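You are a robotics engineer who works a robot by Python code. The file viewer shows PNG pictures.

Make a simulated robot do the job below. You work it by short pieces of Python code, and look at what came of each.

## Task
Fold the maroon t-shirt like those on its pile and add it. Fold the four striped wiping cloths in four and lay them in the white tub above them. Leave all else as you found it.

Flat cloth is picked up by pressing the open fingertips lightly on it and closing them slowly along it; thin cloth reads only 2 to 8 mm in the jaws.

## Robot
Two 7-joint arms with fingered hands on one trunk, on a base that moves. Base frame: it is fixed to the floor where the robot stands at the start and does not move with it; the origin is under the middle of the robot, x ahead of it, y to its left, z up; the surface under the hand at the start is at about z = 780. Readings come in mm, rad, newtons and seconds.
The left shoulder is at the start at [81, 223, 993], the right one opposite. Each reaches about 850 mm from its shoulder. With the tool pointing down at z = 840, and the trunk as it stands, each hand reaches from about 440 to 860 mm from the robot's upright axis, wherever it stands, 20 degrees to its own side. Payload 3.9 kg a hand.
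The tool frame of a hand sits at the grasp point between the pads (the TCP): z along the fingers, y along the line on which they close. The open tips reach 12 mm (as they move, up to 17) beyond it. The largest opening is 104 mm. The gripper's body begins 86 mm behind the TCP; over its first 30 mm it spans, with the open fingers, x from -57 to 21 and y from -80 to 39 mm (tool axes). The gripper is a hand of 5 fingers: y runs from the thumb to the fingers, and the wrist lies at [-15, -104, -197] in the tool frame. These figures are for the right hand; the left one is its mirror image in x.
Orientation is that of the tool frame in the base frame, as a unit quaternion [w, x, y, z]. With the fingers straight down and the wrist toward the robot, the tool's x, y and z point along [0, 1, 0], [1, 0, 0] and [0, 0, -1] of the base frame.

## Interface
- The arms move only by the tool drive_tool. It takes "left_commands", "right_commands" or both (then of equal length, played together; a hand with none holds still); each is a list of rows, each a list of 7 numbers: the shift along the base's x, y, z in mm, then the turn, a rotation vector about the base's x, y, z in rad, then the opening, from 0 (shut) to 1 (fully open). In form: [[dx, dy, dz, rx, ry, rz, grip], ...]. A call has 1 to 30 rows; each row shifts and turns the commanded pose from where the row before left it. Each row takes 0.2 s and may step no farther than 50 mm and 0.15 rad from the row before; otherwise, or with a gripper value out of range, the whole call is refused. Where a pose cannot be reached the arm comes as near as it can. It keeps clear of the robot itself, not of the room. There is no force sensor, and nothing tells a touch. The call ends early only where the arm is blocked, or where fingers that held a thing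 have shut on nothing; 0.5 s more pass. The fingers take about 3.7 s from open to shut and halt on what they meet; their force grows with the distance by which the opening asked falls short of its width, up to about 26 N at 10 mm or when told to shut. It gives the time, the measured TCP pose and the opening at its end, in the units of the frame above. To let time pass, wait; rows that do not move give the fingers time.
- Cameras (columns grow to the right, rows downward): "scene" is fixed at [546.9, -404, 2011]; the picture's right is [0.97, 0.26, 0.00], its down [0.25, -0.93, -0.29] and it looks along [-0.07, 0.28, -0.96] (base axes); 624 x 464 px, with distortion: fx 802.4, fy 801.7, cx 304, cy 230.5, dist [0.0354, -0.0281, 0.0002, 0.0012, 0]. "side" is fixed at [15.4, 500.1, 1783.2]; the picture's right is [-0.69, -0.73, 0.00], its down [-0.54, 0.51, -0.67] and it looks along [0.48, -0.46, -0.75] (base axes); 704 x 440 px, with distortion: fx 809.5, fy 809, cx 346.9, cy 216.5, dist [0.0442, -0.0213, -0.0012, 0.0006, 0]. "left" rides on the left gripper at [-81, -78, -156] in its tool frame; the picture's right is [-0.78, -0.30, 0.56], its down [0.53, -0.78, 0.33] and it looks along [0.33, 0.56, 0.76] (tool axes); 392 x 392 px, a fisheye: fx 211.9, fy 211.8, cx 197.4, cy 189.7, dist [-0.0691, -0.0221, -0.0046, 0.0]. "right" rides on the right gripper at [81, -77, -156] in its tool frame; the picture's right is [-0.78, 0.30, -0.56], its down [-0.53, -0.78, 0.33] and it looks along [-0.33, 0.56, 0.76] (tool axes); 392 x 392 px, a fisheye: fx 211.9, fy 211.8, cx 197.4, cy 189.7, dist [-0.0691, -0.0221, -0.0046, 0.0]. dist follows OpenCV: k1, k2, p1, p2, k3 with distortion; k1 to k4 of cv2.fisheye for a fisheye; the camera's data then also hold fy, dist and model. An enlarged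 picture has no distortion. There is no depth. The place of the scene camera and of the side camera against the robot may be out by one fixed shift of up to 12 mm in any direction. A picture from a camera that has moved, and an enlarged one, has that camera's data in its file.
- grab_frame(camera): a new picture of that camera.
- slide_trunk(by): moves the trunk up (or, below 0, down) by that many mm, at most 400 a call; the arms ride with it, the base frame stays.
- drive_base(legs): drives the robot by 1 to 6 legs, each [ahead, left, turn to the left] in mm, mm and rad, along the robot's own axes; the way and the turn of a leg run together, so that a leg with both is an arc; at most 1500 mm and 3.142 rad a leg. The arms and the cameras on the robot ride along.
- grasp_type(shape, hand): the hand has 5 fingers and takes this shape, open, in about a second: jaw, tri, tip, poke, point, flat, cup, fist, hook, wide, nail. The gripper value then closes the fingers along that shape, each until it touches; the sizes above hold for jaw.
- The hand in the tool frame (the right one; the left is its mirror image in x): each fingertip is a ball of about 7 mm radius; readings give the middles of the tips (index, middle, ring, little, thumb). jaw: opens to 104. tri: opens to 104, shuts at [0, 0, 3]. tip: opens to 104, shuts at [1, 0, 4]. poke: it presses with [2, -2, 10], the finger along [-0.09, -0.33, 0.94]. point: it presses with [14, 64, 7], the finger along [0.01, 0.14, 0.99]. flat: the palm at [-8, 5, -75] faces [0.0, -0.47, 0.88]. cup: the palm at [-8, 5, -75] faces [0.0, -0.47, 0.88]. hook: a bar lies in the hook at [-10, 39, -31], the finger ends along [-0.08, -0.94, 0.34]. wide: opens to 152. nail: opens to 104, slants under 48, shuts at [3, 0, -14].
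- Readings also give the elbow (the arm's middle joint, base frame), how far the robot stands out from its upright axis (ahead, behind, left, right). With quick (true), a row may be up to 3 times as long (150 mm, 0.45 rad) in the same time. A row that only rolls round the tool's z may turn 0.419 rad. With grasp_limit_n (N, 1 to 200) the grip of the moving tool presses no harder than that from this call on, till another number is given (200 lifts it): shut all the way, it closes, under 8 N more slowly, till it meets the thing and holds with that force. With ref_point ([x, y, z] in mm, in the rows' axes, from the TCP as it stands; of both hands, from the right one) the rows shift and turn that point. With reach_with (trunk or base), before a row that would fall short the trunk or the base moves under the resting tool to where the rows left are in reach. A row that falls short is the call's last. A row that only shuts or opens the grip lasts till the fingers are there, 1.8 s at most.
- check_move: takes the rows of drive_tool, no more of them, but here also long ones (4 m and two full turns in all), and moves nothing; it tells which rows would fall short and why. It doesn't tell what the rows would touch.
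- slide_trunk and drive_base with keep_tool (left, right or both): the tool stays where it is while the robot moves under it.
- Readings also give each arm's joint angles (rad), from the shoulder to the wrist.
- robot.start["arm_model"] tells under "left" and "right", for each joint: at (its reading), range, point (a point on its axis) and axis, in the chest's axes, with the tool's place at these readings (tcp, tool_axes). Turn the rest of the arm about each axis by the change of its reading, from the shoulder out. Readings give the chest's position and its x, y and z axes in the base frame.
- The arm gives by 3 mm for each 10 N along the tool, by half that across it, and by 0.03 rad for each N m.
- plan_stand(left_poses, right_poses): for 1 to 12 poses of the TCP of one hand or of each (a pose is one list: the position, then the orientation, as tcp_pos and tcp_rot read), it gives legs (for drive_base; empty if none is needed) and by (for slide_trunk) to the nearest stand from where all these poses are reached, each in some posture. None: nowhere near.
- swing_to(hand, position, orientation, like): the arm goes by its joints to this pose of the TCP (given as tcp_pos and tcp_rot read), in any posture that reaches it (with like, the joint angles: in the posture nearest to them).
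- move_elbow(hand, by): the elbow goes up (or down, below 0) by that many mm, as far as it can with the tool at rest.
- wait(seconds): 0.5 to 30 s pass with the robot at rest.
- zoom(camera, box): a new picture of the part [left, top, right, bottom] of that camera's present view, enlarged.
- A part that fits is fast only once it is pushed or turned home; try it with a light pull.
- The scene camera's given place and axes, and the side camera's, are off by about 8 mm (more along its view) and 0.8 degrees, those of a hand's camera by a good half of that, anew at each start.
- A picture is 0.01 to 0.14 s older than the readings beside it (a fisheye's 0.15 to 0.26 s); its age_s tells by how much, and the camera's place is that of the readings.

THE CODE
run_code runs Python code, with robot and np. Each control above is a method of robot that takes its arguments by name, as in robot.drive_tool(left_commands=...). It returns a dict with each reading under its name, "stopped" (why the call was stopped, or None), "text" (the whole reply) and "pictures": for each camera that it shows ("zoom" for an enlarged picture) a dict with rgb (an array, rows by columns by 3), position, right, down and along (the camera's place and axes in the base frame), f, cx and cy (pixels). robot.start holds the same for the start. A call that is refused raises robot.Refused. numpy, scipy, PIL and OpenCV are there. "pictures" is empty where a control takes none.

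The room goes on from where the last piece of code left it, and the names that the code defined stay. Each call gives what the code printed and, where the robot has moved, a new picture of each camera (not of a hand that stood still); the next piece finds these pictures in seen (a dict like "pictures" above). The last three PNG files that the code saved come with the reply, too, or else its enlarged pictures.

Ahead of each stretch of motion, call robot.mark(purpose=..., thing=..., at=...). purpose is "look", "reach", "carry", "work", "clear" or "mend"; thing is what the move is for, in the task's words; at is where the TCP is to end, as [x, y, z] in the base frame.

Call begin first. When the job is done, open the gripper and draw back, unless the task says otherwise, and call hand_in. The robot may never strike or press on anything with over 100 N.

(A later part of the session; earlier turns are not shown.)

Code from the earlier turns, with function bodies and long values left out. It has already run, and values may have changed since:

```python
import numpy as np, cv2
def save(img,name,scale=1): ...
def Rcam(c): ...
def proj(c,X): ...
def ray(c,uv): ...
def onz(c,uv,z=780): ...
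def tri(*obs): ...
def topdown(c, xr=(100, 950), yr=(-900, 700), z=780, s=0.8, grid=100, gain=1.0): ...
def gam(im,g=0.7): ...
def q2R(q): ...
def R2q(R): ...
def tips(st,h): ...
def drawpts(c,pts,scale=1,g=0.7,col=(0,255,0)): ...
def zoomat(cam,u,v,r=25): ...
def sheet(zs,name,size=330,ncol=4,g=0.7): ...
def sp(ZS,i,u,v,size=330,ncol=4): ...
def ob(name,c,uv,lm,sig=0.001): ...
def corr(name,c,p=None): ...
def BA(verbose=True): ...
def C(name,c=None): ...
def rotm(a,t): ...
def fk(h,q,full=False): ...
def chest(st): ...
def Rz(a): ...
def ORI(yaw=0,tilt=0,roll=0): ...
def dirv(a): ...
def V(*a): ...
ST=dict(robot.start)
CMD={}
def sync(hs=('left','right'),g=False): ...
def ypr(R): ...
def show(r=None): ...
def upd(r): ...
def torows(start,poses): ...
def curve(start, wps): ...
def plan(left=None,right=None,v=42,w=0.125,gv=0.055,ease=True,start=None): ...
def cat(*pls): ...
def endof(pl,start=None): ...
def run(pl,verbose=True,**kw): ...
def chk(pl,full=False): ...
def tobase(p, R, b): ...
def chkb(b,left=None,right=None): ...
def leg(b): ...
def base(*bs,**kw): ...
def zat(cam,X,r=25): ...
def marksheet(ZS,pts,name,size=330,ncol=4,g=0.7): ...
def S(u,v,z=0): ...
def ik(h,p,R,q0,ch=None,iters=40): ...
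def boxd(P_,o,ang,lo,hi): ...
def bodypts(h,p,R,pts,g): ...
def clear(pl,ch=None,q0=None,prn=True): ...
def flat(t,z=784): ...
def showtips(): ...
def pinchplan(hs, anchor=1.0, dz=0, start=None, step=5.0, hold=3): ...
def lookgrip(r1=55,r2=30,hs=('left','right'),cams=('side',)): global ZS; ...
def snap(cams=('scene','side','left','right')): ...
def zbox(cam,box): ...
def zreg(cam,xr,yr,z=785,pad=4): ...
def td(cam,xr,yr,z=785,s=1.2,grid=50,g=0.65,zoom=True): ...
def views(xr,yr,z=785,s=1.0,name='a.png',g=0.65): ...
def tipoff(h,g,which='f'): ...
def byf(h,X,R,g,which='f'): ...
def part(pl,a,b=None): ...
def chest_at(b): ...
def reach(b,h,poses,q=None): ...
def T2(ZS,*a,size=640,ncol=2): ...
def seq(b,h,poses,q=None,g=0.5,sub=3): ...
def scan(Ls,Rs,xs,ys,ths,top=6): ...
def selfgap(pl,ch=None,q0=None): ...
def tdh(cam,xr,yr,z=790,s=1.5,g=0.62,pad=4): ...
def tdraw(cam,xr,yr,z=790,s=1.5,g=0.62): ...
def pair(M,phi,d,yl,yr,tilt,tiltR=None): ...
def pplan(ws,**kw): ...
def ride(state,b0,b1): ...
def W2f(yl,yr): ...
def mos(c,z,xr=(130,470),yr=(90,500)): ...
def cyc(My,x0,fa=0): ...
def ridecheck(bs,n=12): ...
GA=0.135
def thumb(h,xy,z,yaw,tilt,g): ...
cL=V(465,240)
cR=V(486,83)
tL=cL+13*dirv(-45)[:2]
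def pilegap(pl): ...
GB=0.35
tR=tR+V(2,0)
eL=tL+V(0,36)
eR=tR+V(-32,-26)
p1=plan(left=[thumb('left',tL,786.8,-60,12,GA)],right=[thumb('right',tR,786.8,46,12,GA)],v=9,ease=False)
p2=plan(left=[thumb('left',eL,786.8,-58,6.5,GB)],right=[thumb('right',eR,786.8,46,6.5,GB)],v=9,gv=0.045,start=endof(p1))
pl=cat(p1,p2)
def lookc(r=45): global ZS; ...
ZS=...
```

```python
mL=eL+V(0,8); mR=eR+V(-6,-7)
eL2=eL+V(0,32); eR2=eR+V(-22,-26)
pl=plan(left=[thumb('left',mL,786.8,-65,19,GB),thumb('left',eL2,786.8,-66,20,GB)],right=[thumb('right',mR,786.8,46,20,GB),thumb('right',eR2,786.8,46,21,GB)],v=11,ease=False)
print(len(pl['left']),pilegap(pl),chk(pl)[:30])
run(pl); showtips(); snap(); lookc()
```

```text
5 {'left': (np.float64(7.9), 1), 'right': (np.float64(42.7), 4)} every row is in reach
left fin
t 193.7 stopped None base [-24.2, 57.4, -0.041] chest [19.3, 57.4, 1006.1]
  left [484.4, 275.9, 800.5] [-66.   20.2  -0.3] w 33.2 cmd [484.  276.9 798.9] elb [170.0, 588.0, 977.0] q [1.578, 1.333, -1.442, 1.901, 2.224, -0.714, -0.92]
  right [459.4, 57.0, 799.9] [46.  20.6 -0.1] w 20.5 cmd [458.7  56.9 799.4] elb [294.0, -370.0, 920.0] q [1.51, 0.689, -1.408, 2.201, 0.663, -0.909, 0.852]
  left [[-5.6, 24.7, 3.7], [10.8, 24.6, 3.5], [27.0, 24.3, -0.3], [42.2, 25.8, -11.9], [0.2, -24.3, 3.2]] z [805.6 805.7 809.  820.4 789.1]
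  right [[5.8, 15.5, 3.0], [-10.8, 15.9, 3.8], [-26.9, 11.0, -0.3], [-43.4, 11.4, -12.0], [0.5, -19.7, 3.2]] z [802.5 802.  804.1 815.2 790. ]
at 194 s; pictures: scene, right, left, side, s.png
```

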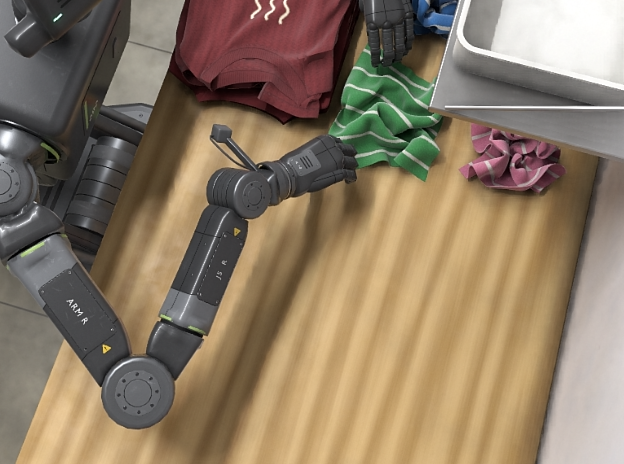

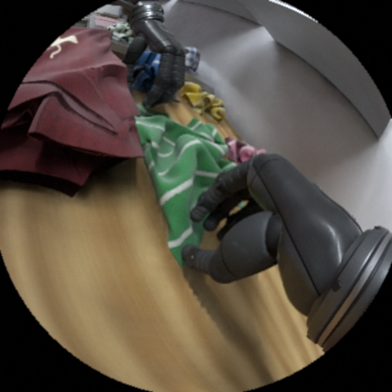

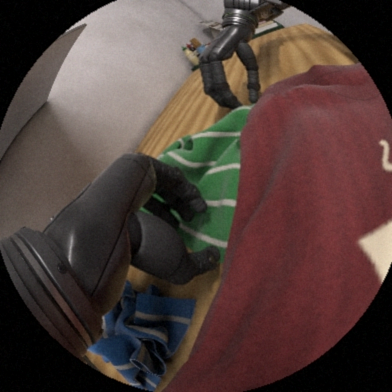

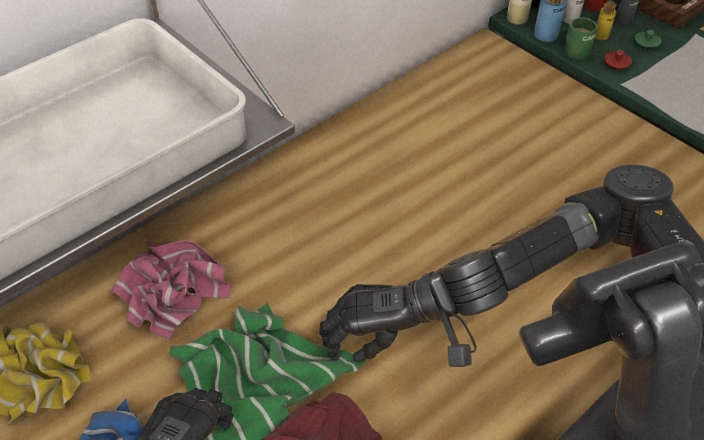

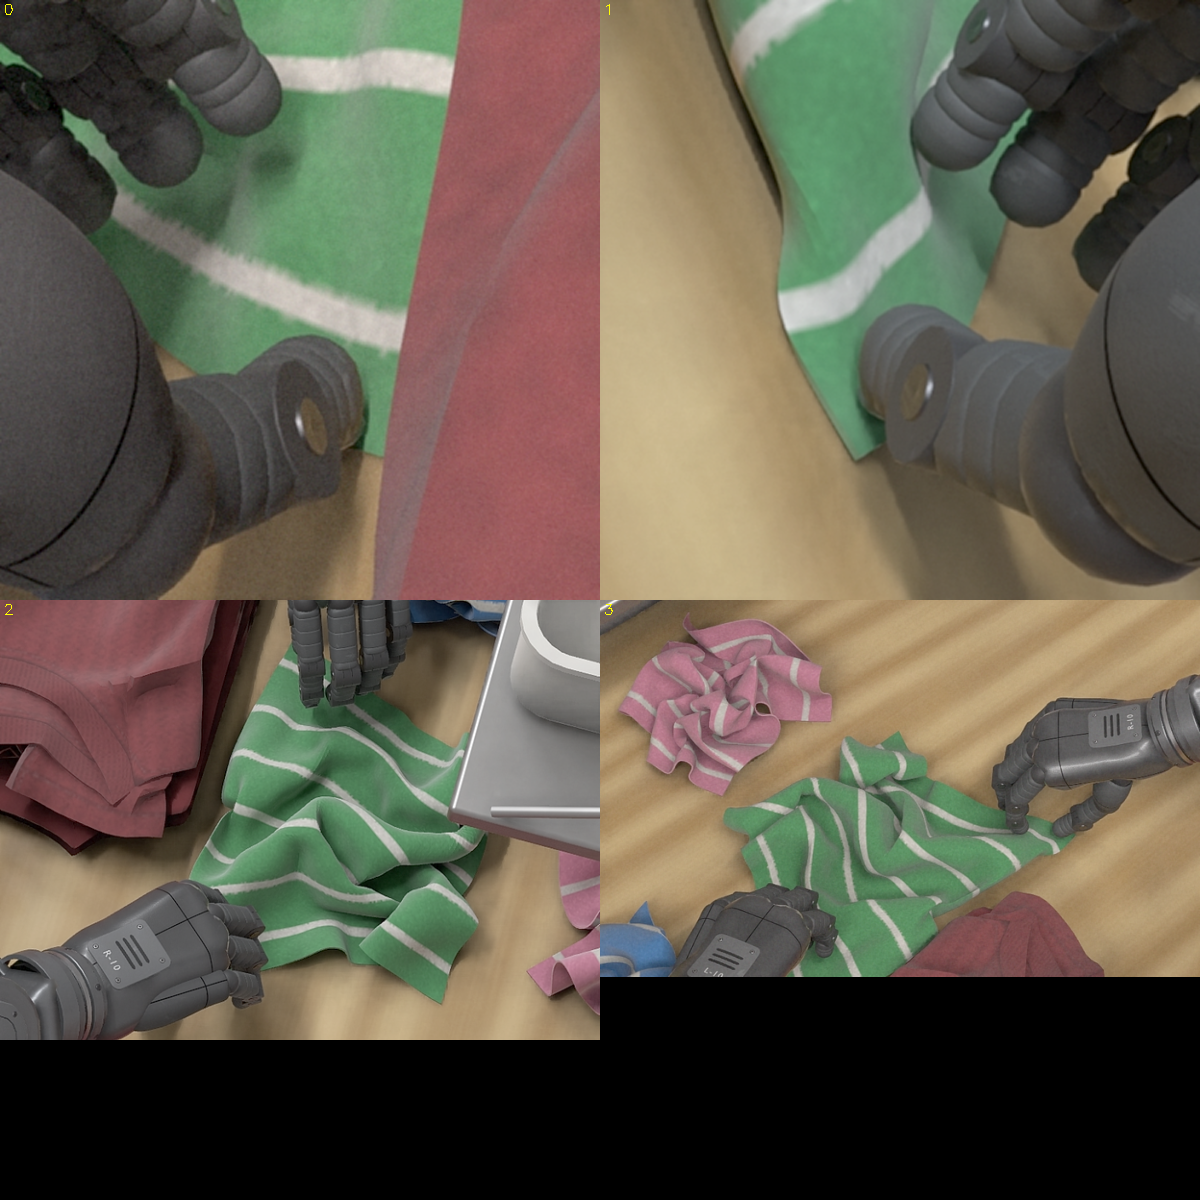

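```python
robot.mark(purpose='reach',thing='green striped cloth: pinch its two corners',at=[475,165,791])
eL3=eL2+V(1,-2); eR3=eR2+V(2,3)
pl=plan(left=[thumb('left',eL3,787.2,-65,7,GB),thumb('left',eL3,786.3,-65,1.5,GB)],right=[thumb('right',eR3,787.2,58,7,GB+0.03),thumb('right',eR3,786.3,59,1.5,GB+0.03)],v=11,w=0.1,ease=False)
print(len(pl['left']),pilegap(pl))
run(pl); showtips()
if min(ST['left_gripper_width'],ST['right_gripper_width'])>30:
    pp=pinchplan(['left','right'],anchor=-1,step=5.0,hold=3)
    run(pp,grasp_limit_n=15); showtips()
    up=plan(left=[(CMD['left'][0]+V(0,-3,40),)],right=[(CMD['right'][0]+V(0,3,40),)],v=18,ease=False)
    run(up); showtips()
snap(); lookc()
```

```text
5 {'left': (np.float64(10.0), 0), 'right': (np.float64(32.6), 3)}
t 195.4 stopped None base [-24.2, 57.4, -0.041] chest [19.4, 57.5, 1005.5]
  left [487.4, 272.4, 793.4] [-65.    1.3  -0.3] w 35.6 cmd [486.4 272.7 790.2] elb [219.0, 568.0, 994.0] q [1.803, 1.182, -1.574, 1.892, 1.855, -0.946, -0.482]
  right [459.3, 67.5, 793.1] [59.1  1.2 -0.1] w 40.9 cmd [458.7  66.9 790.2] elb [335.0, -326.0, 975.0] q [1.738, 0.527, -1.504, 1.939, 1.269, -0.997, 0.405]
  left [[-5.6, 24.7, 3.7], [10.8, 24.6, 3.5], [27.0, 25.8, -0.1], [42.0, 26.1, -11.9], [-0.2, -27.1, 3.1]] z [790.3 790.4 794.  805.7 789.7]
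  right [[5.4, 26.5, 3.8], [-10.8, 27.5, 4.2], [-27.1, 28.0, 0.2], [-42.8, 28.8, -13.0], [-0.1, -28.7, 2.9]] z [789.9 789.5 793.6 806.8 789.6]
t 198.3 stopped None base [-24.2, 57.4, -0.041] chest [20.0, 57.5, 1005.5]
  left [494.3, 257.9, 791.6] [-65.    1.6  -0.3] w 4.7 cmd [493.3 258.  790.2] elb [231.0, 561.0, 993.0] q [1.796, 1.14, -1.573, 1.88, 1.836, -0.93, -0.452]
  right [468.5, 82.0, 791.5] [59.1  1.4 -0.1] w 9.3 cmd [467.8  82.1 790.2] elb [342.0, -312.0, 973.0] q [1.733, 0.478, -1.501, 1.888, 1.258, -0.993, 0.405]
  left [[-6.1, 7.3, 2.4], [10.9, 5.3, 1.9], [27.5, 5.3, 0.4], [43.6, 6.5, -11.8], [-0.2, 1.2, -1.2]] z [789.4 789.8 791.2 803.3 792.8]
  right [[5.2, 11.1, 4.2], [-11.2, 10.4, 2.8], [-26.3, 6.8, 0.2], [-41.6, 9.0, -11.9], [2.0, -2.3, -0.2]] z [787.6 789.  791.5 803.7 791.6]
t 199.4 stopped None base [-24.2, 57.4, -0.041] chest [19.9, 57.6, 1006.4]
  left [494.2, 254.7, 830.9] [-65.    1.6  -0.3] w 2.5 cmd [493.3 255.  830.2] elb [233.0, 560.0, 1005.0] q [1.854, 1.129, -1.525, 1.878, 1.868, -1.016, -0.41]
  right [468.0, 84.8, 830.3] [59.1  1.4 -0.1] w 7.4 cmd [467.8  85.1 830.2] elb [344.0, -309.0, 997.0] q [1.805, 0.468, -1.466, 1.88, 1.344, -1.042, 0.4]
  left [[-6.0, 8.1, 4.3], [11.0, 3.4, 2.4], [27.1, 3.2, -0.1], [43.5, 5.3, -11.8], [-0.2, 1.2, -1.2]] z [826.9 828.5 830.9 842.6 832.1]
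  right [[6.0, 12.4, 3.9], [-10.8, 9.8, 3.9], [-27.3, 5.3, 0.3], [-42.8, 8.6, -11.8], [2.0, -2.3, -0.2]] z [826.7 826.7 830.2 842.4 830.4]
at 200 s; pictures: scene, right, left, side, s.png
```

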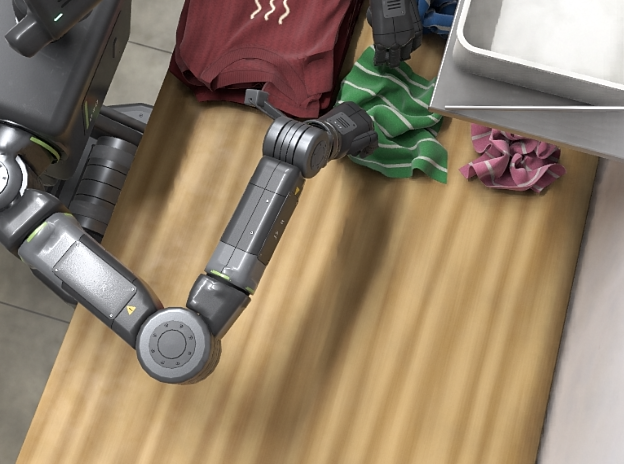

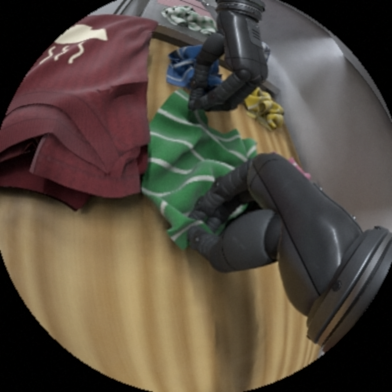

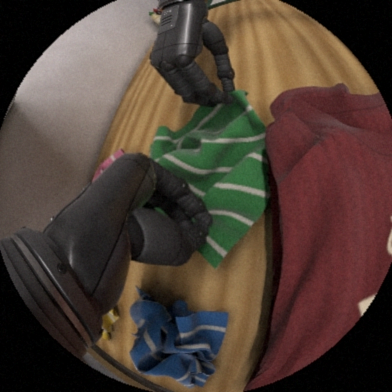

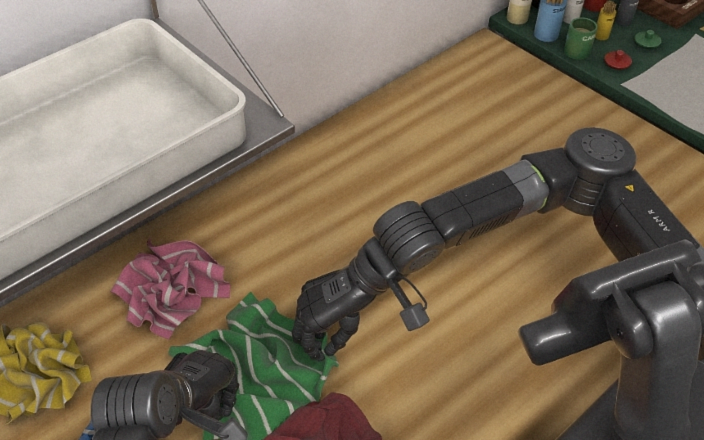

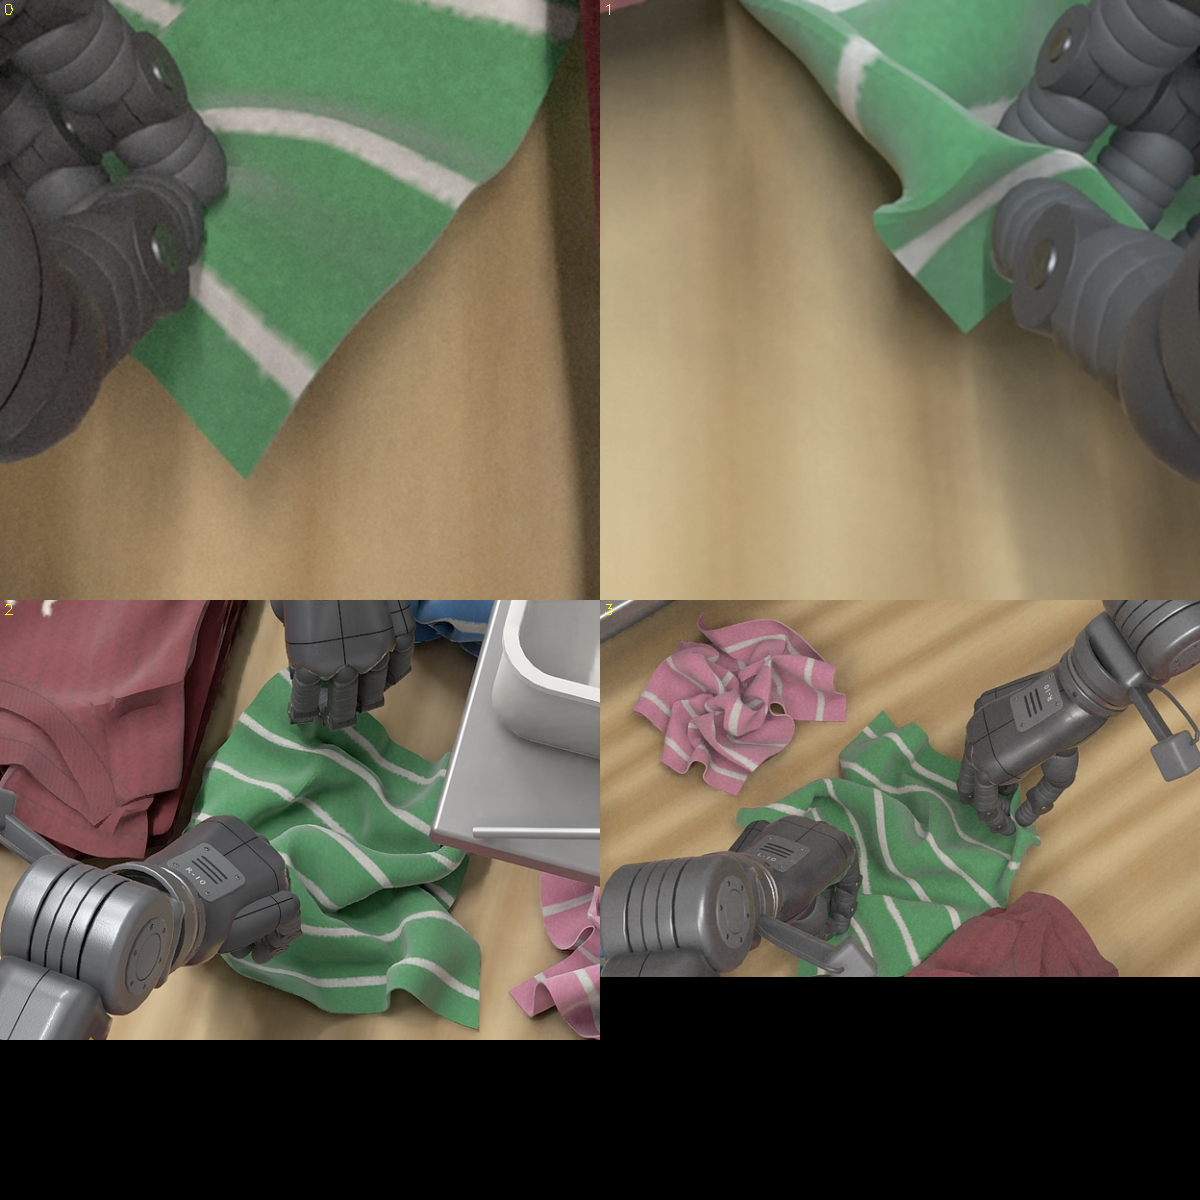

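```python
ZS=[zat('right',ST['left_tcp_pos'],33),zat('left',ST['right_tcp_pos'],33),zat('left',ST['left_tcp_pos'],70),zat('scene',ST['left_tcp_pos'],35)]
sheet(ZS,'s.png',size=600,ncol=2)
```

```text
at 200 s; pictures: s.png
```

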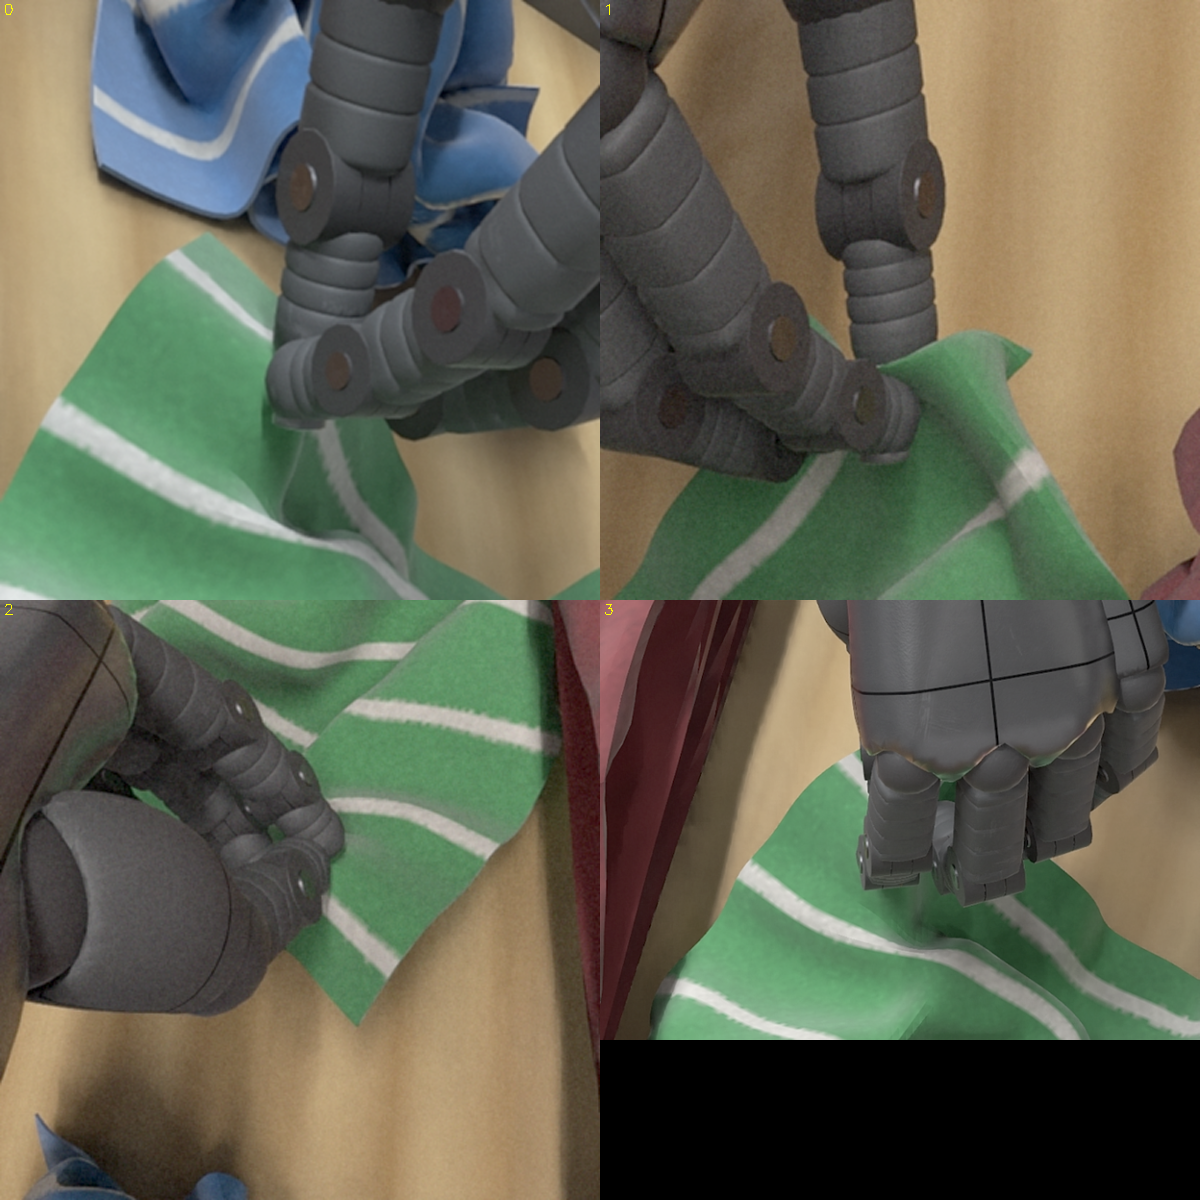

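```python
print('left corner',T2(ZS,(0,207,232),(2,357,1026),size=600))
print('stripe2 at edge',T2(ZS,(0,48,412),(2,492,853),(3,745,870),size=600))
print('stripe1 at edge',T2(ZS,(0,170,256),(2,394,972),size=600))
print(tips(ST,'left').round(1))
```

```text
left corner (array([485.3, 289.8, 816.4]), [0.8, 0.8])
stripe2 at edge (array([455.5, 246.7, 802.4]), [0.4, 0.5, 0.6])
stripe1 at edge (array([474.9, 277.5, 817.9]), [0.7, 0.7])
[[492.2 244.7 826.9]
 [505.6 256.2 828.5]
 [520.1 263.2 830.9]
 [535.8 268.6 842.6]
 [494.5 253.6 832.1]]
at 200 s; pictures: none, as the robot has not moved
```

```python
robot.mark(purpose='carry',thing='green striped cloth',at=[405,-180,1090])
def two(M,d,yl,yr,t=1.5,phi=90,g=0,dz=0):
    M=np.asarray(M,float); return (M+dirv(phi)*d/2+V(0,0,dz/2),ORI(yl,t),g),(M-dirv(phi)*d/2-V(0,0,dz/2),ORI(yr,t),g)
ws=[two((490,150,930),190,-62,58,phi=84),two((488,30,1055),210,-58,57,phi=88),two((455,-100,1088),220,-55,56),two((405,-180,1090),222,-52,55)]
pl=pplan(ws,v=[30,36,38,32])
print(len(pl['left']),chk(pl)[:30]); clear(pl); print(selfgap(pl).min())
run(pl); showtips(); snap()
def lookh(M,r=1.0,name='s.png'):
    global ZS
    M=np.asarray(M,float); ZS=[zat('scene',M,125*r),zat('side',M,150*r),zat('left',M,130*r),zat('right',M,130*r)]
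    sheet(ZS,name,size=700,ncol=2)
lookh((405,-180,950))
```

```text
17 every row is in reach
left fin
left shelf,tub,wall,table,-ep,-er min [ 30.39  39.87 318.56 137.88  -0.27  -0.  ] at [ 7  8  4  0 16  0] of 17 q [ 2.49  0.2  -1.44  1.56  1.86 -1.25  0.63]
right shelf,tub,wall,table,-ep,-er min [ 55.69  96.5  323.3  137.92  -0.25  -0.  ] at [ 6  5  9  0 16 16] of 17 q [ 2.17  1.17 -1.06  1.56  2.07 -1.78 -0.32]
93.0
t 204.4 stopped None base [-24.2, 57.4, -0.041] chest [19.3, 54.7, 1006.2]
  left [406.1, -68.4, 1090.5] [-52.2   1.6  -0.4] w 0.9 cmd [ 405.  -69. 1090.] elb [316.0, 321.0, 1203.0] q [2.496, 0.22, -1.449, 1.567, 1.874, -1.241, 0.623]
  right [405.1, -291.3, 1090.0] [55.1  1.3  0.1] w 7.4 cmd [ 405. -291. 1090.] elb [172.0, -466.0, 1057.0] q [2.161, 1.157, -1.028, 1.571, 2.058, -1.794, -0.3]
  left [[-6.0, 8.1, 4.3], [10.2, 4.4, 1.9], [27.1, 1.3, -1.0], [42.7, 4.3, -12.0], [0.0, 1.4, -0.2]] z [1086.5 1088.6 1091.3 1102.3 1090.7]
  right [[6.0, 12.4, 3.9], [-10.8, 9.8, 3.9], [-27.3, 5.3, 0.3], [-42.8, 8.6, -11.8], [2.0, -2.3, -0.2]] z [1086.4 1086.3 1089.8 1102.  1090.1]
at 206 s; pictures: scene, right, left, side, s.png
```

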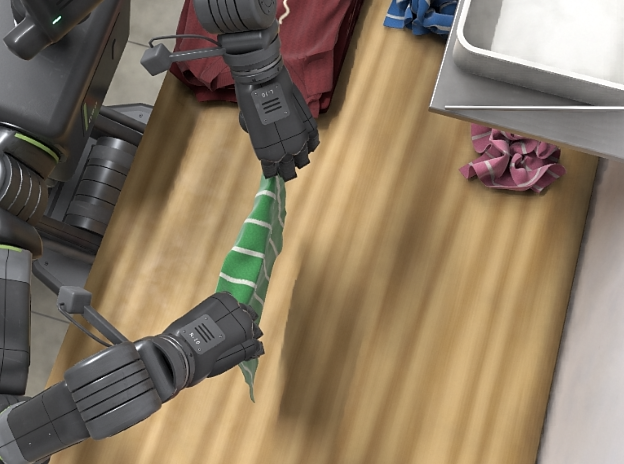

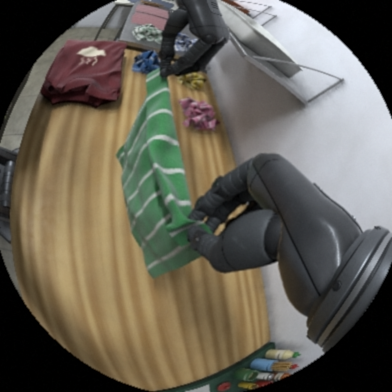

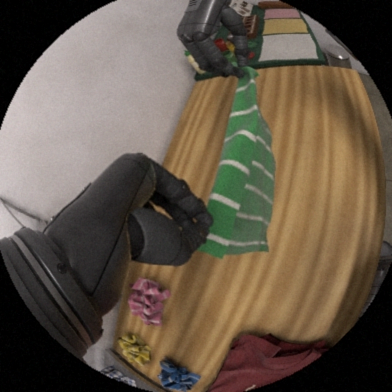

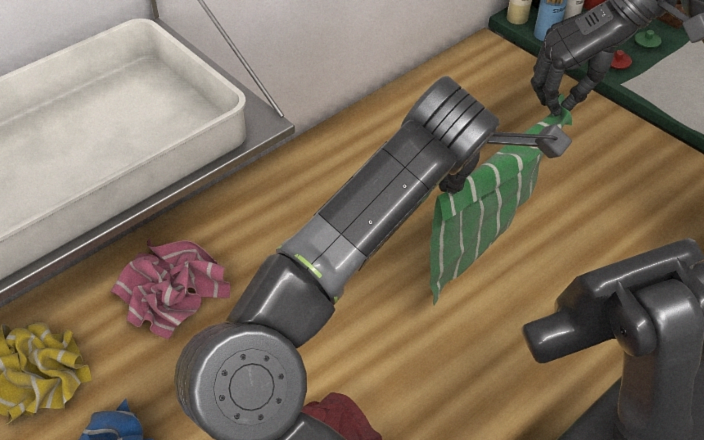

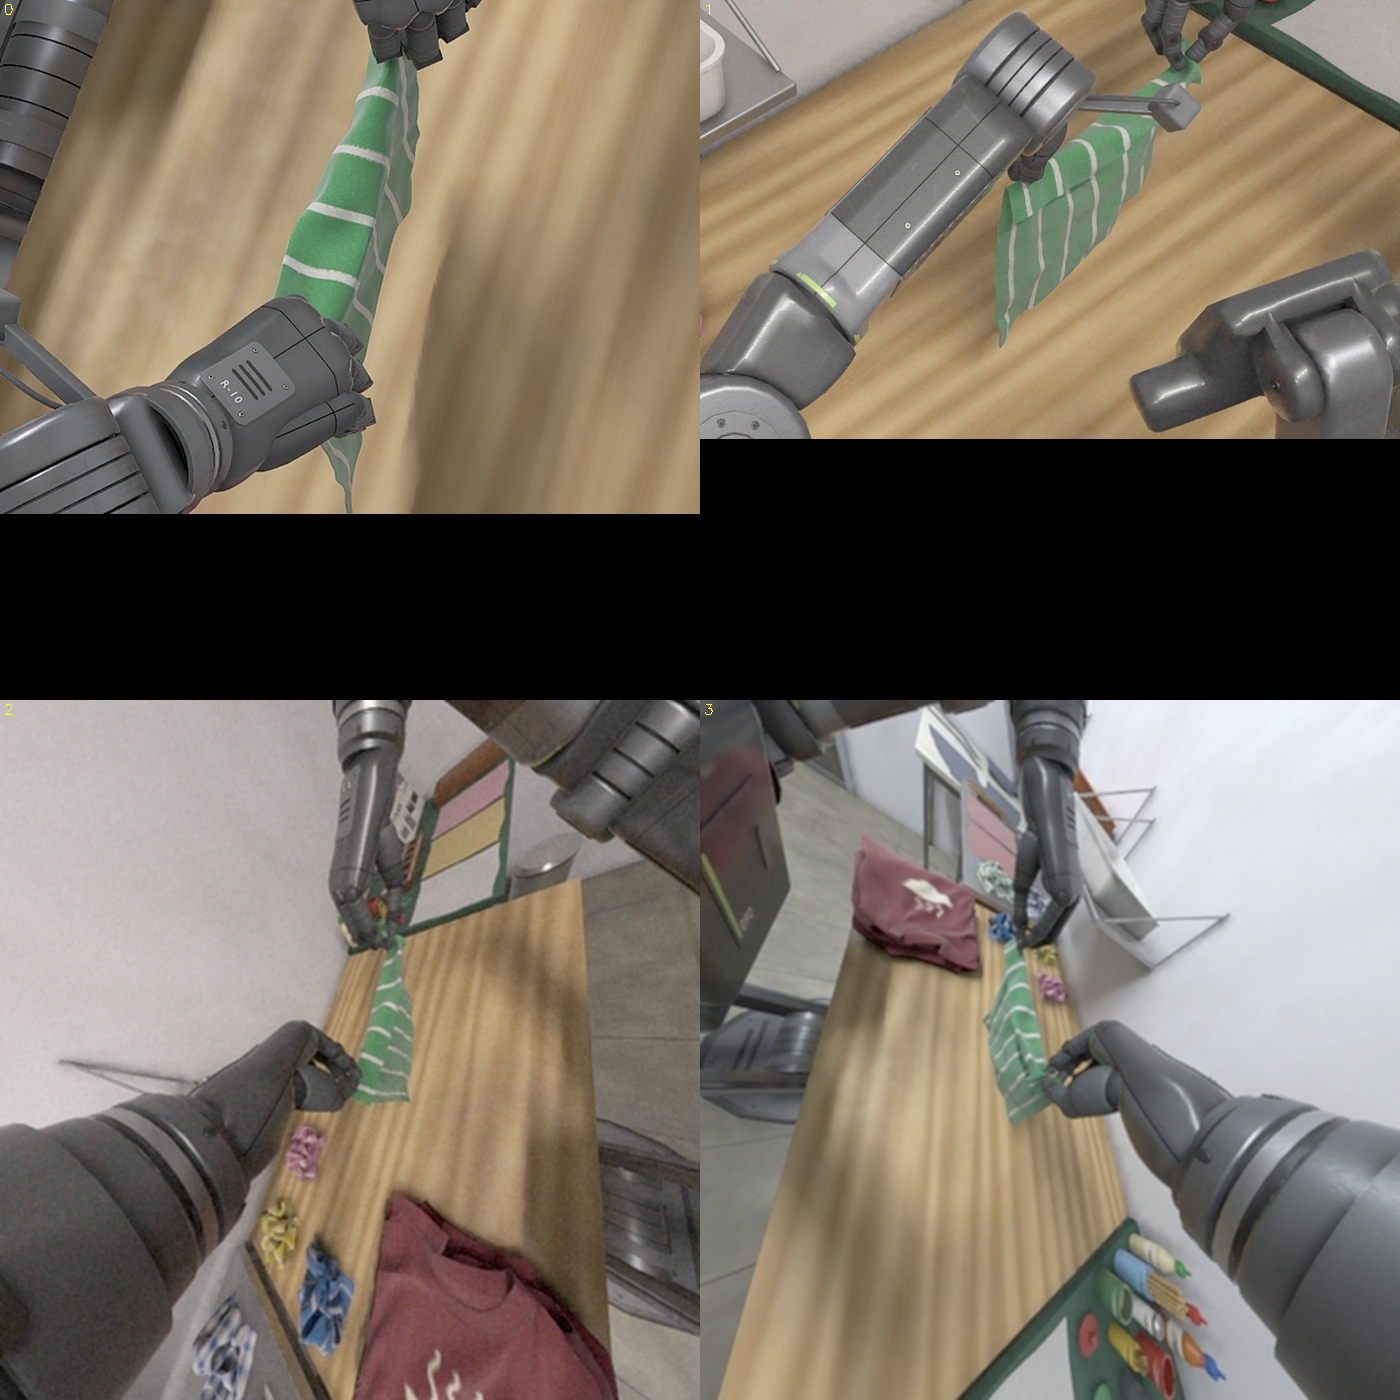

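```python
ZS=[zat('scene',V(410,-190,900),125),zat('side',V(405,-170,980),110),zat('left',V(400,-170,960),68),zat('right',V(400,-200,960),85)]
sheet(ZS,'s.png',size=760,ncol=2)
```

```text
at 206 s; pictures: s.png
```

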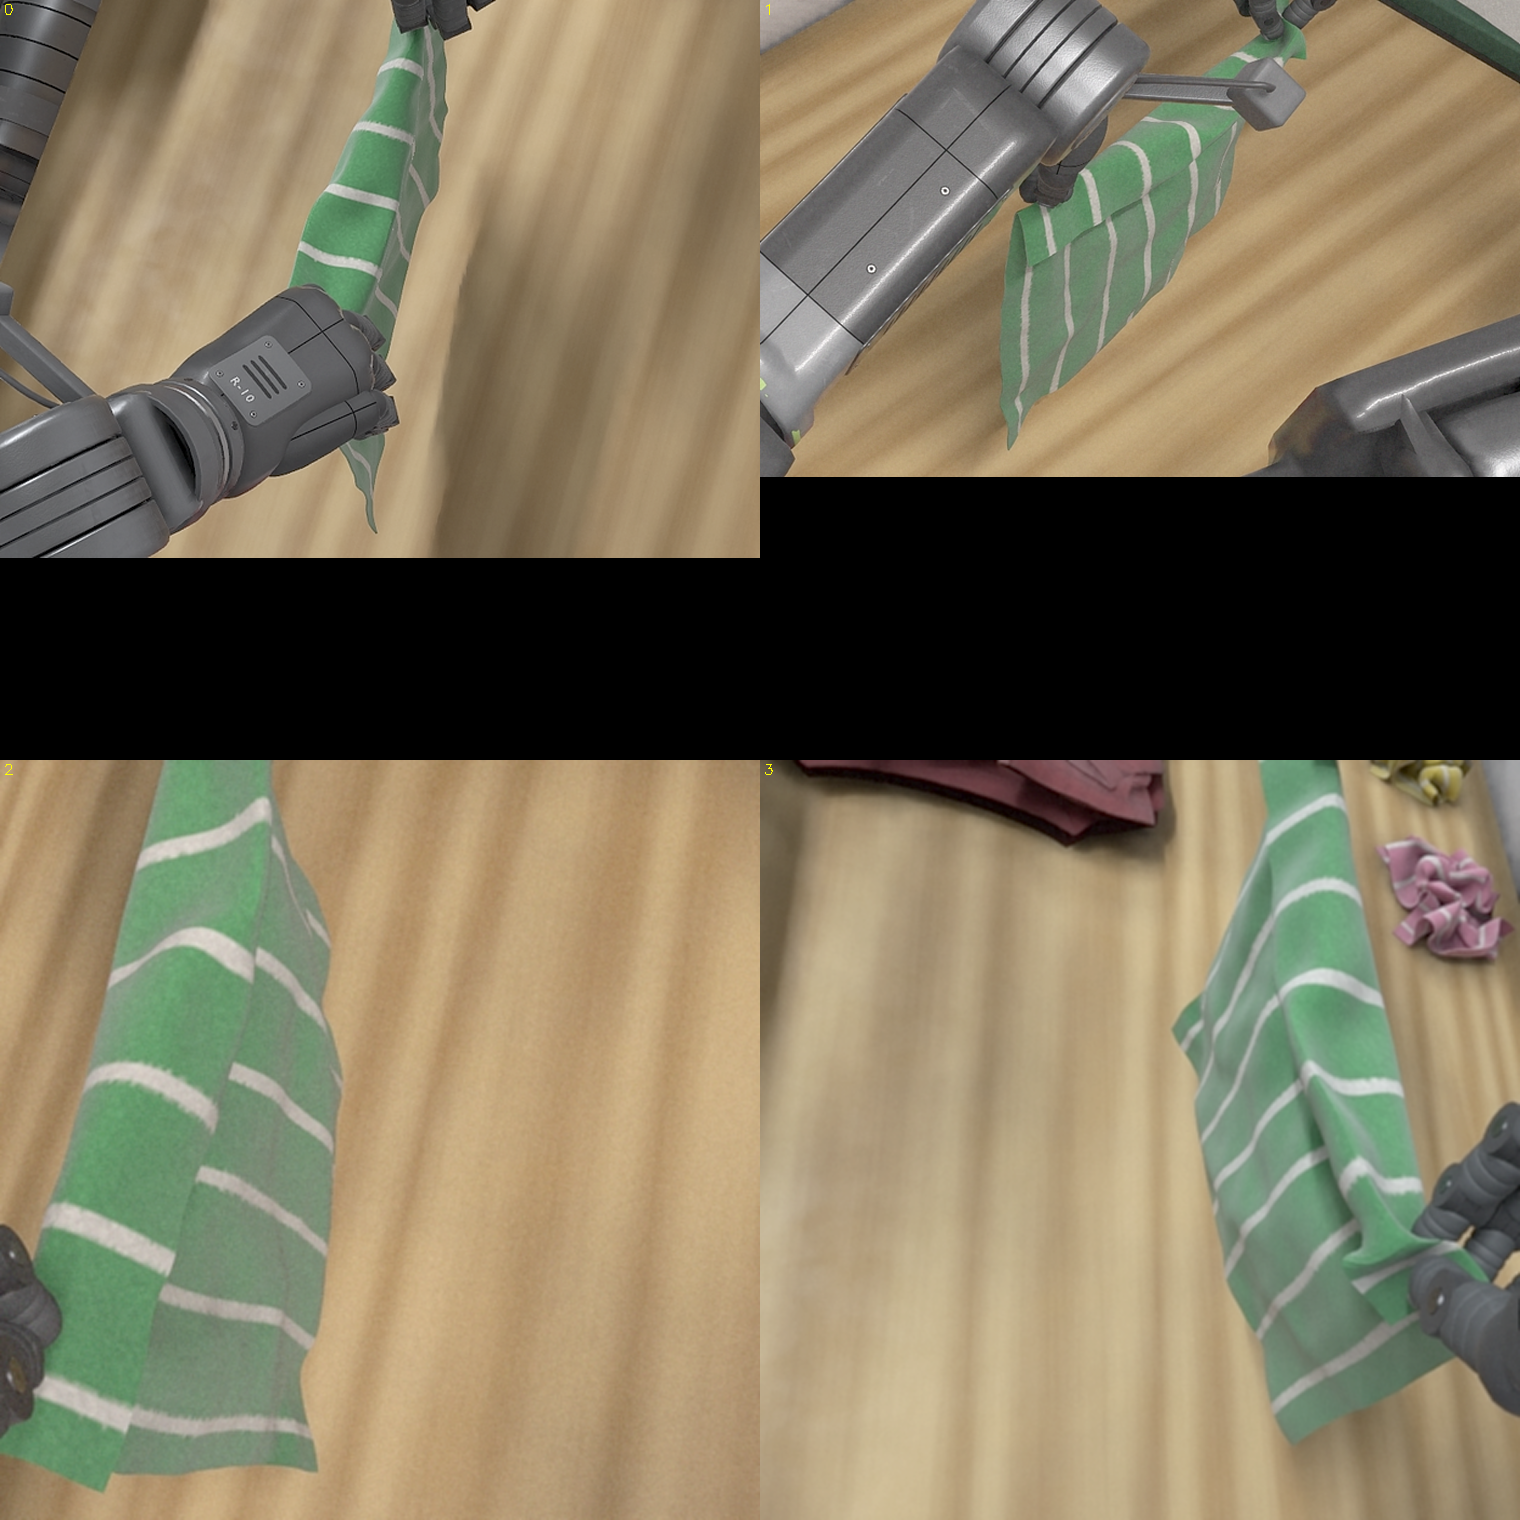

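```python
k=dict(size=760)
print('BL',T2(ZS,(1,1009,449),(2,318,1473),(3,1172,1028),**k))
print('BR',T2(ZS,(0,376,533),(3,1293,1446),**k))
print('TL',T2(ZS,(1,1029,266),(2,104,1493),**k))
print('TR',T2(ZS,(1,1305,59),(3,1392,1322),**k))
print('s1',T2(ZS,(1,1054,254),(2,130,1420),**k))
print('s2',T2(ZS,(1,1099,222),(2,172,1263),**k))
print('s3',T2(ZS,(1,1147,195),(2,216,1118),(0,356,125),**k))
print('s4',T2(ZS,(1,1196,155),(2,253,970),(0,327,187),**k))
print('s5',T2(ZS,(2,268,803),(0,302,244),(3,1305,1068),**k))
print('b1',T2(ZS,(1,1018,425),(2,312,1433),(3,1185,1046),**k))
print('b3',T2(ZS,(1,1098,350),(2,326,1252),**k))
print('b4',T2(ZS,(1,1146,300),(2,332,1145),(3,1214,1210),**k))
```

```text
BL (array([411.1, -71.7, 841.7]), [1.3, 0.6, 0.8])
BR (array([ 445.5, -343.6,  865.7]), [2.6, 2.6])
TL (array([ 397.4,  -46.5, 1054. ]), [1.2, 1.2])
TR (array([ 396.8, -299.2, 1061.5]), [5.4, 5.4])
s1 (array([ 394.3,  -64. , 1053.7]), [0.7, 0.7])
s2 (array([ 393.8, -103.6, 1051.1]), [1.1, 1.1])
s3 (array([ 389.2, -139.5, 1053.5]), [0.9, 2.7, 3.0])
s4 (array([ 384.9, -179.2, 1060.5]), [0.5, 2.4, 2.1])
s5 (array([ 382.2, -217.5, 1074.6]), [2.2, 3.1, 1.3])
b1 (array([416.4, -87.3, 847. ]), [2.7, 2.3, 0.6])
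b3 (array([ 415.5, -163.1,  865. ]), [0.5, 0.5])
b4 (array([ 414.4, -209.7,  878.5]), [1.5, 1.8, 2.4])
at 206 s; pictures: none, as the robot has not moved
```

```python
robot.mark(purpose='work',thing='green striped cloth: spread it flat',at=[700,-125,808])
ws=[two((422,-150,1025),223,-48,50,3,dz=16),two((555,-128,905),224,-38,40,8,dz=8,phi=88),two((655,-124,828),224,-30,32,12,phi=86.5),two((700,-124,808),224,-28,30,12,phi=86)]
pl=pplan(ws,v=[30,36,34,22])
print(len(pl['left']),chk(pl)[:30]); clear(pl); print(selfgap(pl).min())
if chk(pl).startswith('every'):
    run(pl); showtips(); snap()
    views((400,780),(-330,80),s=1.6)
    ZS=[zat(h,V(600,-124,785),90) for h in('left','right')]; sheet(ZS,'s.png',size=650,ncol=2)
```

```text
15 every row is in reach
left fin
left shelf,tub,wall,table,-ep,-er min [ 43.89  62.17 118.4   88.76  -0.27  -0.  ] at [ 9  9 14 14 14 14] of 15 q [ 1.92  0.14 -1.85  1.06  1.27 -0.65  0.73]
right shelf,tub,wall,table,-ep,-er min [268.26 317.37 123.08  88.76  -0.25  -0.  ] at [ 6  6 14 14 14 14] of 15 q [ 1.63  0.78 -1.28  1.15  1.6  -0.83 -0.29]
143.0
t 209.4 stopped None base [-24.2, 57.4, -0.041] chest [21.3, 55.0, 1005.5]
  left [708.7, -11.8, 808.2] [-28.   12.   -0.3] w 0.3 cmd [707.8 -12.3 808. ] elb [391.0, 298.0, 1030.0] q [1.934, 0.155, -1.852, 1.079, 1.26, -0.66, 0.742]
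  right [692.7, -235.3, 808.2] [30.1 12.1  0.2] w 7.4 cmd [ 692.2 -235.7  808. ] elb [281.0, -396.0, 960.0] q [1.644, 0.792, -1.304, 1.175, 1.616, -0.819, -0.281]
  left [[-6.0, 8.1, 4.3], [10.2, 4.4, 1.9], [27.1, 1.3, -1.0], [42.7, 4.3, -12.0], [0.0, 1.4, -0.2]] z [805.7 807.2 809.3 820.6 808.7]
  right [[6.0, 12.4, 3.9], [-10.8, 9.8, 3.9], [-27.3, 5.3, 0.3], [-42.8, 8.6, -11.8], [2.0, -2.3, -0.2]] z [807.  806.4 808.9 821.4 807.9]
at 209 s; pictures: scene, right, left, side, a.png, s.png
```

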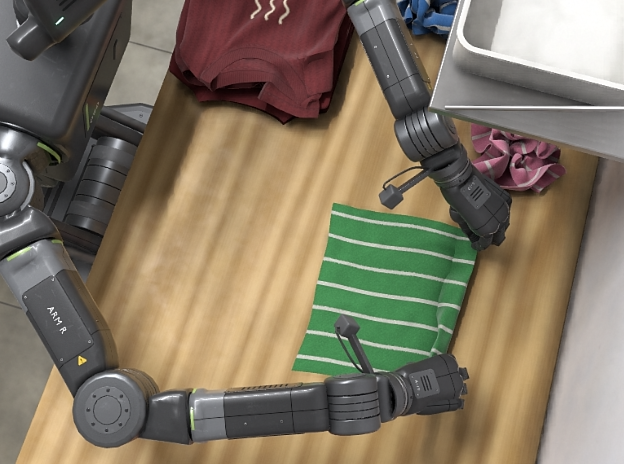

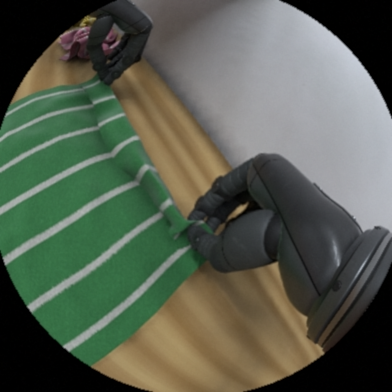

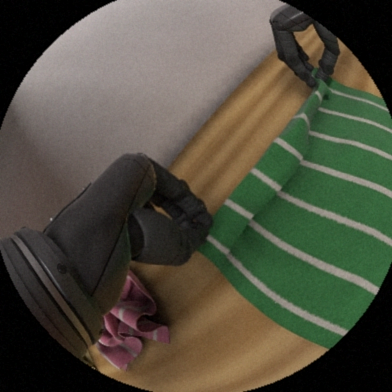

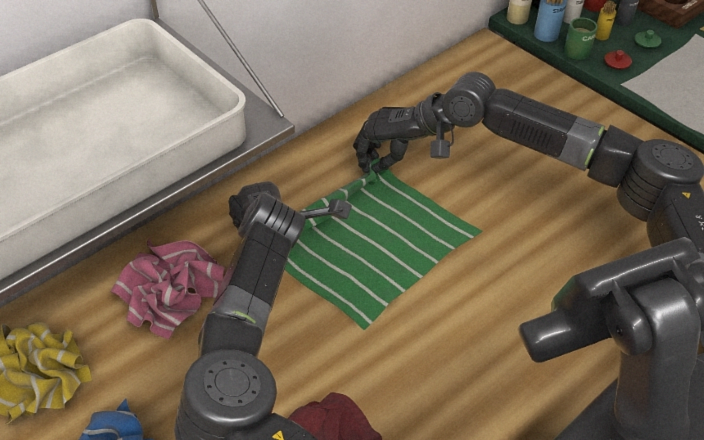

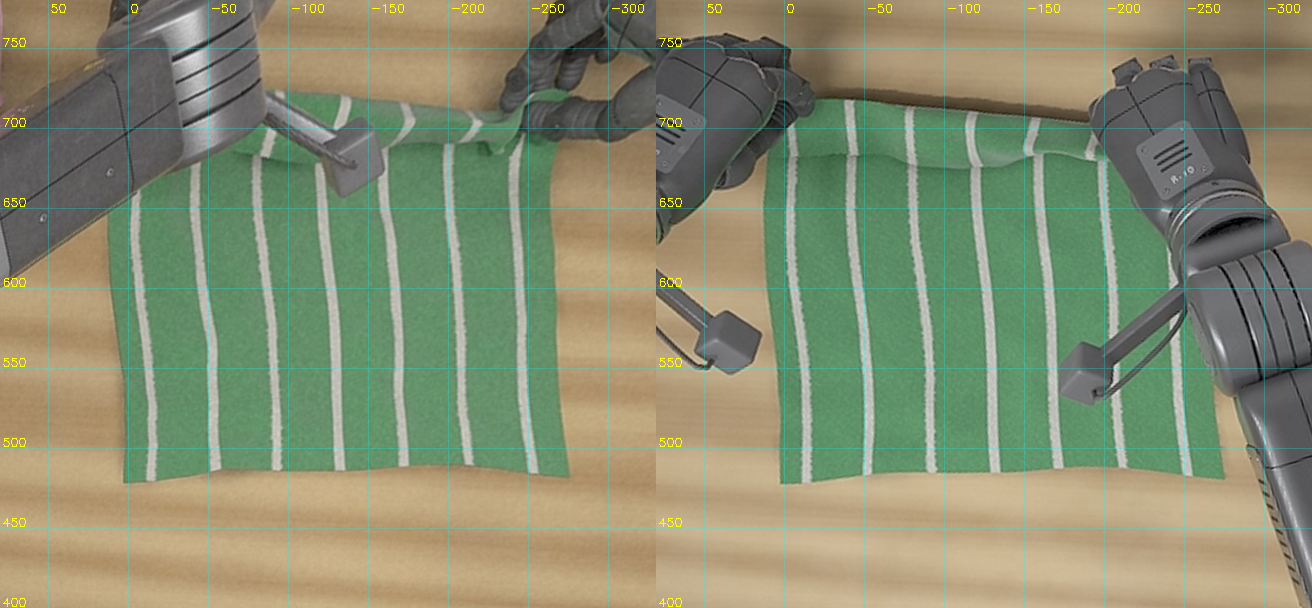

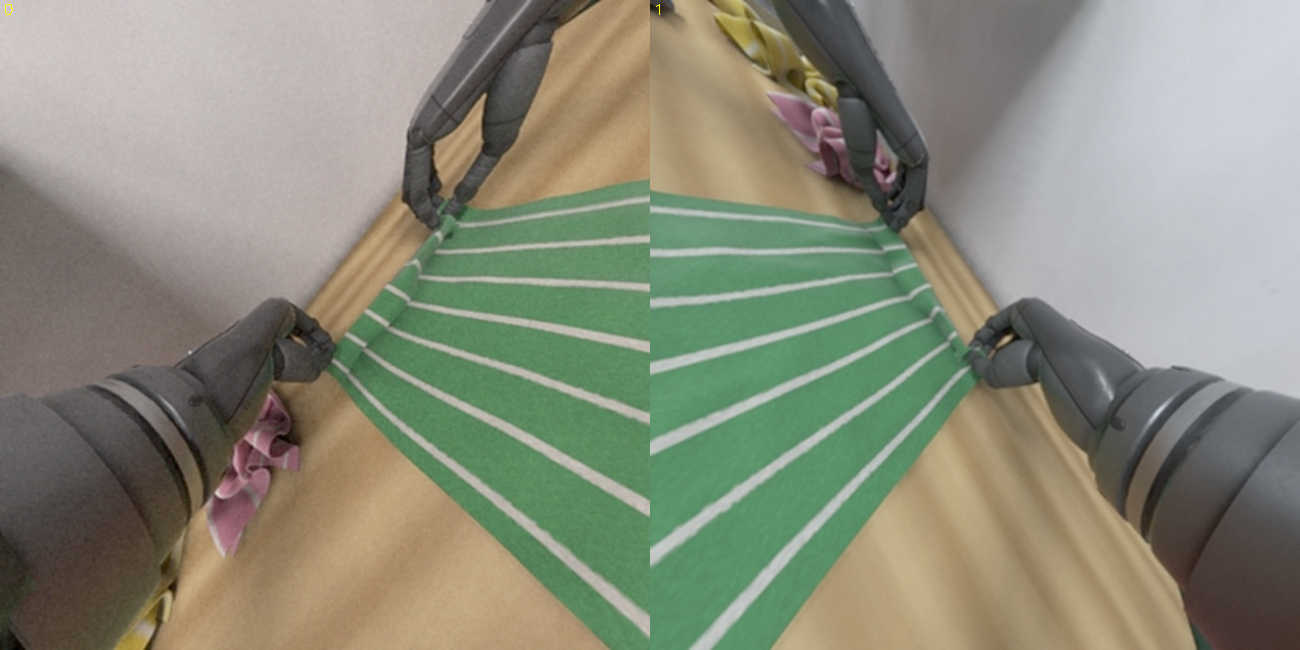

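```python
robot.mark(purpose='clear',thing='green striped cloth',at=[695,-124,845])
l,r=CMD['left'],CMD['right']
p1=plan(left=[(l[0]+V(2,0,2),None,0.22)],right=[(r[0]+V(2,0,2),None,0.22)],gv=0.06,ease=False)
run(p1,verbose=False)
robot.mark(purpose='reach',thing='green striped cloth: its middle line',at=[622,-130,822])
ws=[two((692,-126,846),224,-20,22,9,phi=87,g=0.33),two((645,-130,850),221,-6,8,4,phi=89,g=0.46),two((622,-131,824),220,0,2,2,phi=90,g=0.5)]
pl=pplan(ws,v=[25,30,22]); clear(pl); print(selfgap(pl))
run(pl); showtips(); snap()
views((440,800),(-330,60),s=1.7)
ZS=[zat(h,V(620,-130,785),85) for h in('left','right')]; sheet(ZS,'s.png',size=650,ncol=2)
```

```text
left shelf,tub,wall,table,-ep,-er min [ 25.49  52.21 111.9  102.38  -0.18  -0.  ] at [3 2 0 0 0 7] of 8 q [ 2.09  0.05 -1.91  1.29  1.24 -1.16  1.42]
right shelf,tub,wall,table,-ep,-er min [210.09 258.83 116.51 102.38  -0.13  -0.  ] at [5 5 0 0 7 7] of 8 q [ 1.8   0.91 -1.48  1.58  1.15 -1.09  0.69]
[134. 115.  96.  71.  47.  30.  18.  13.]
t 213.7 stopped None base [-24.2, 57.4, -0.041] chest [20.8, 54.7, 1005.7]
  left [622.4, -20.5, 823.9] [0.2 2.3 0.1] w 49.9 cmd [622. -21. 824.] elb [382.0, 266.0, 1079.0] q [2.087, 0.058, -1.902, 1.306, 1.223, -1.169, 1.426]
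  right [622.2, -240.6, 823.8] [ 1.9  2.  -0.1] w 50.8 cmd [ 622. -241.  824.] elb [255.0, -422.0, 995.0] q [1.796, 0.909, -1.47, 1.592, 1.141, -1.107, 0.693]
  left [[-6.3, 32.1, 3.9], [11.1, 32.1, 4.0], [26.5, 33.4, -0.4], [43.0, 36.2, -11.9], [-0.4, -32.9, 3.0]] z [821.3 821.2 825.7 837.3 819.6]
  right [[6.1, 32.4, 4.3], [-11.0, 33.9, 4.1], [-28.0, 33.2, -0.1], [-43.1, 36.2, -12.1], [-1.7, -33.2, 2.8]] z [820.6 820.9 825.1 837.3 819.8]
at 214 s; pictures: scene, right, left, side, a.png, s.png
```

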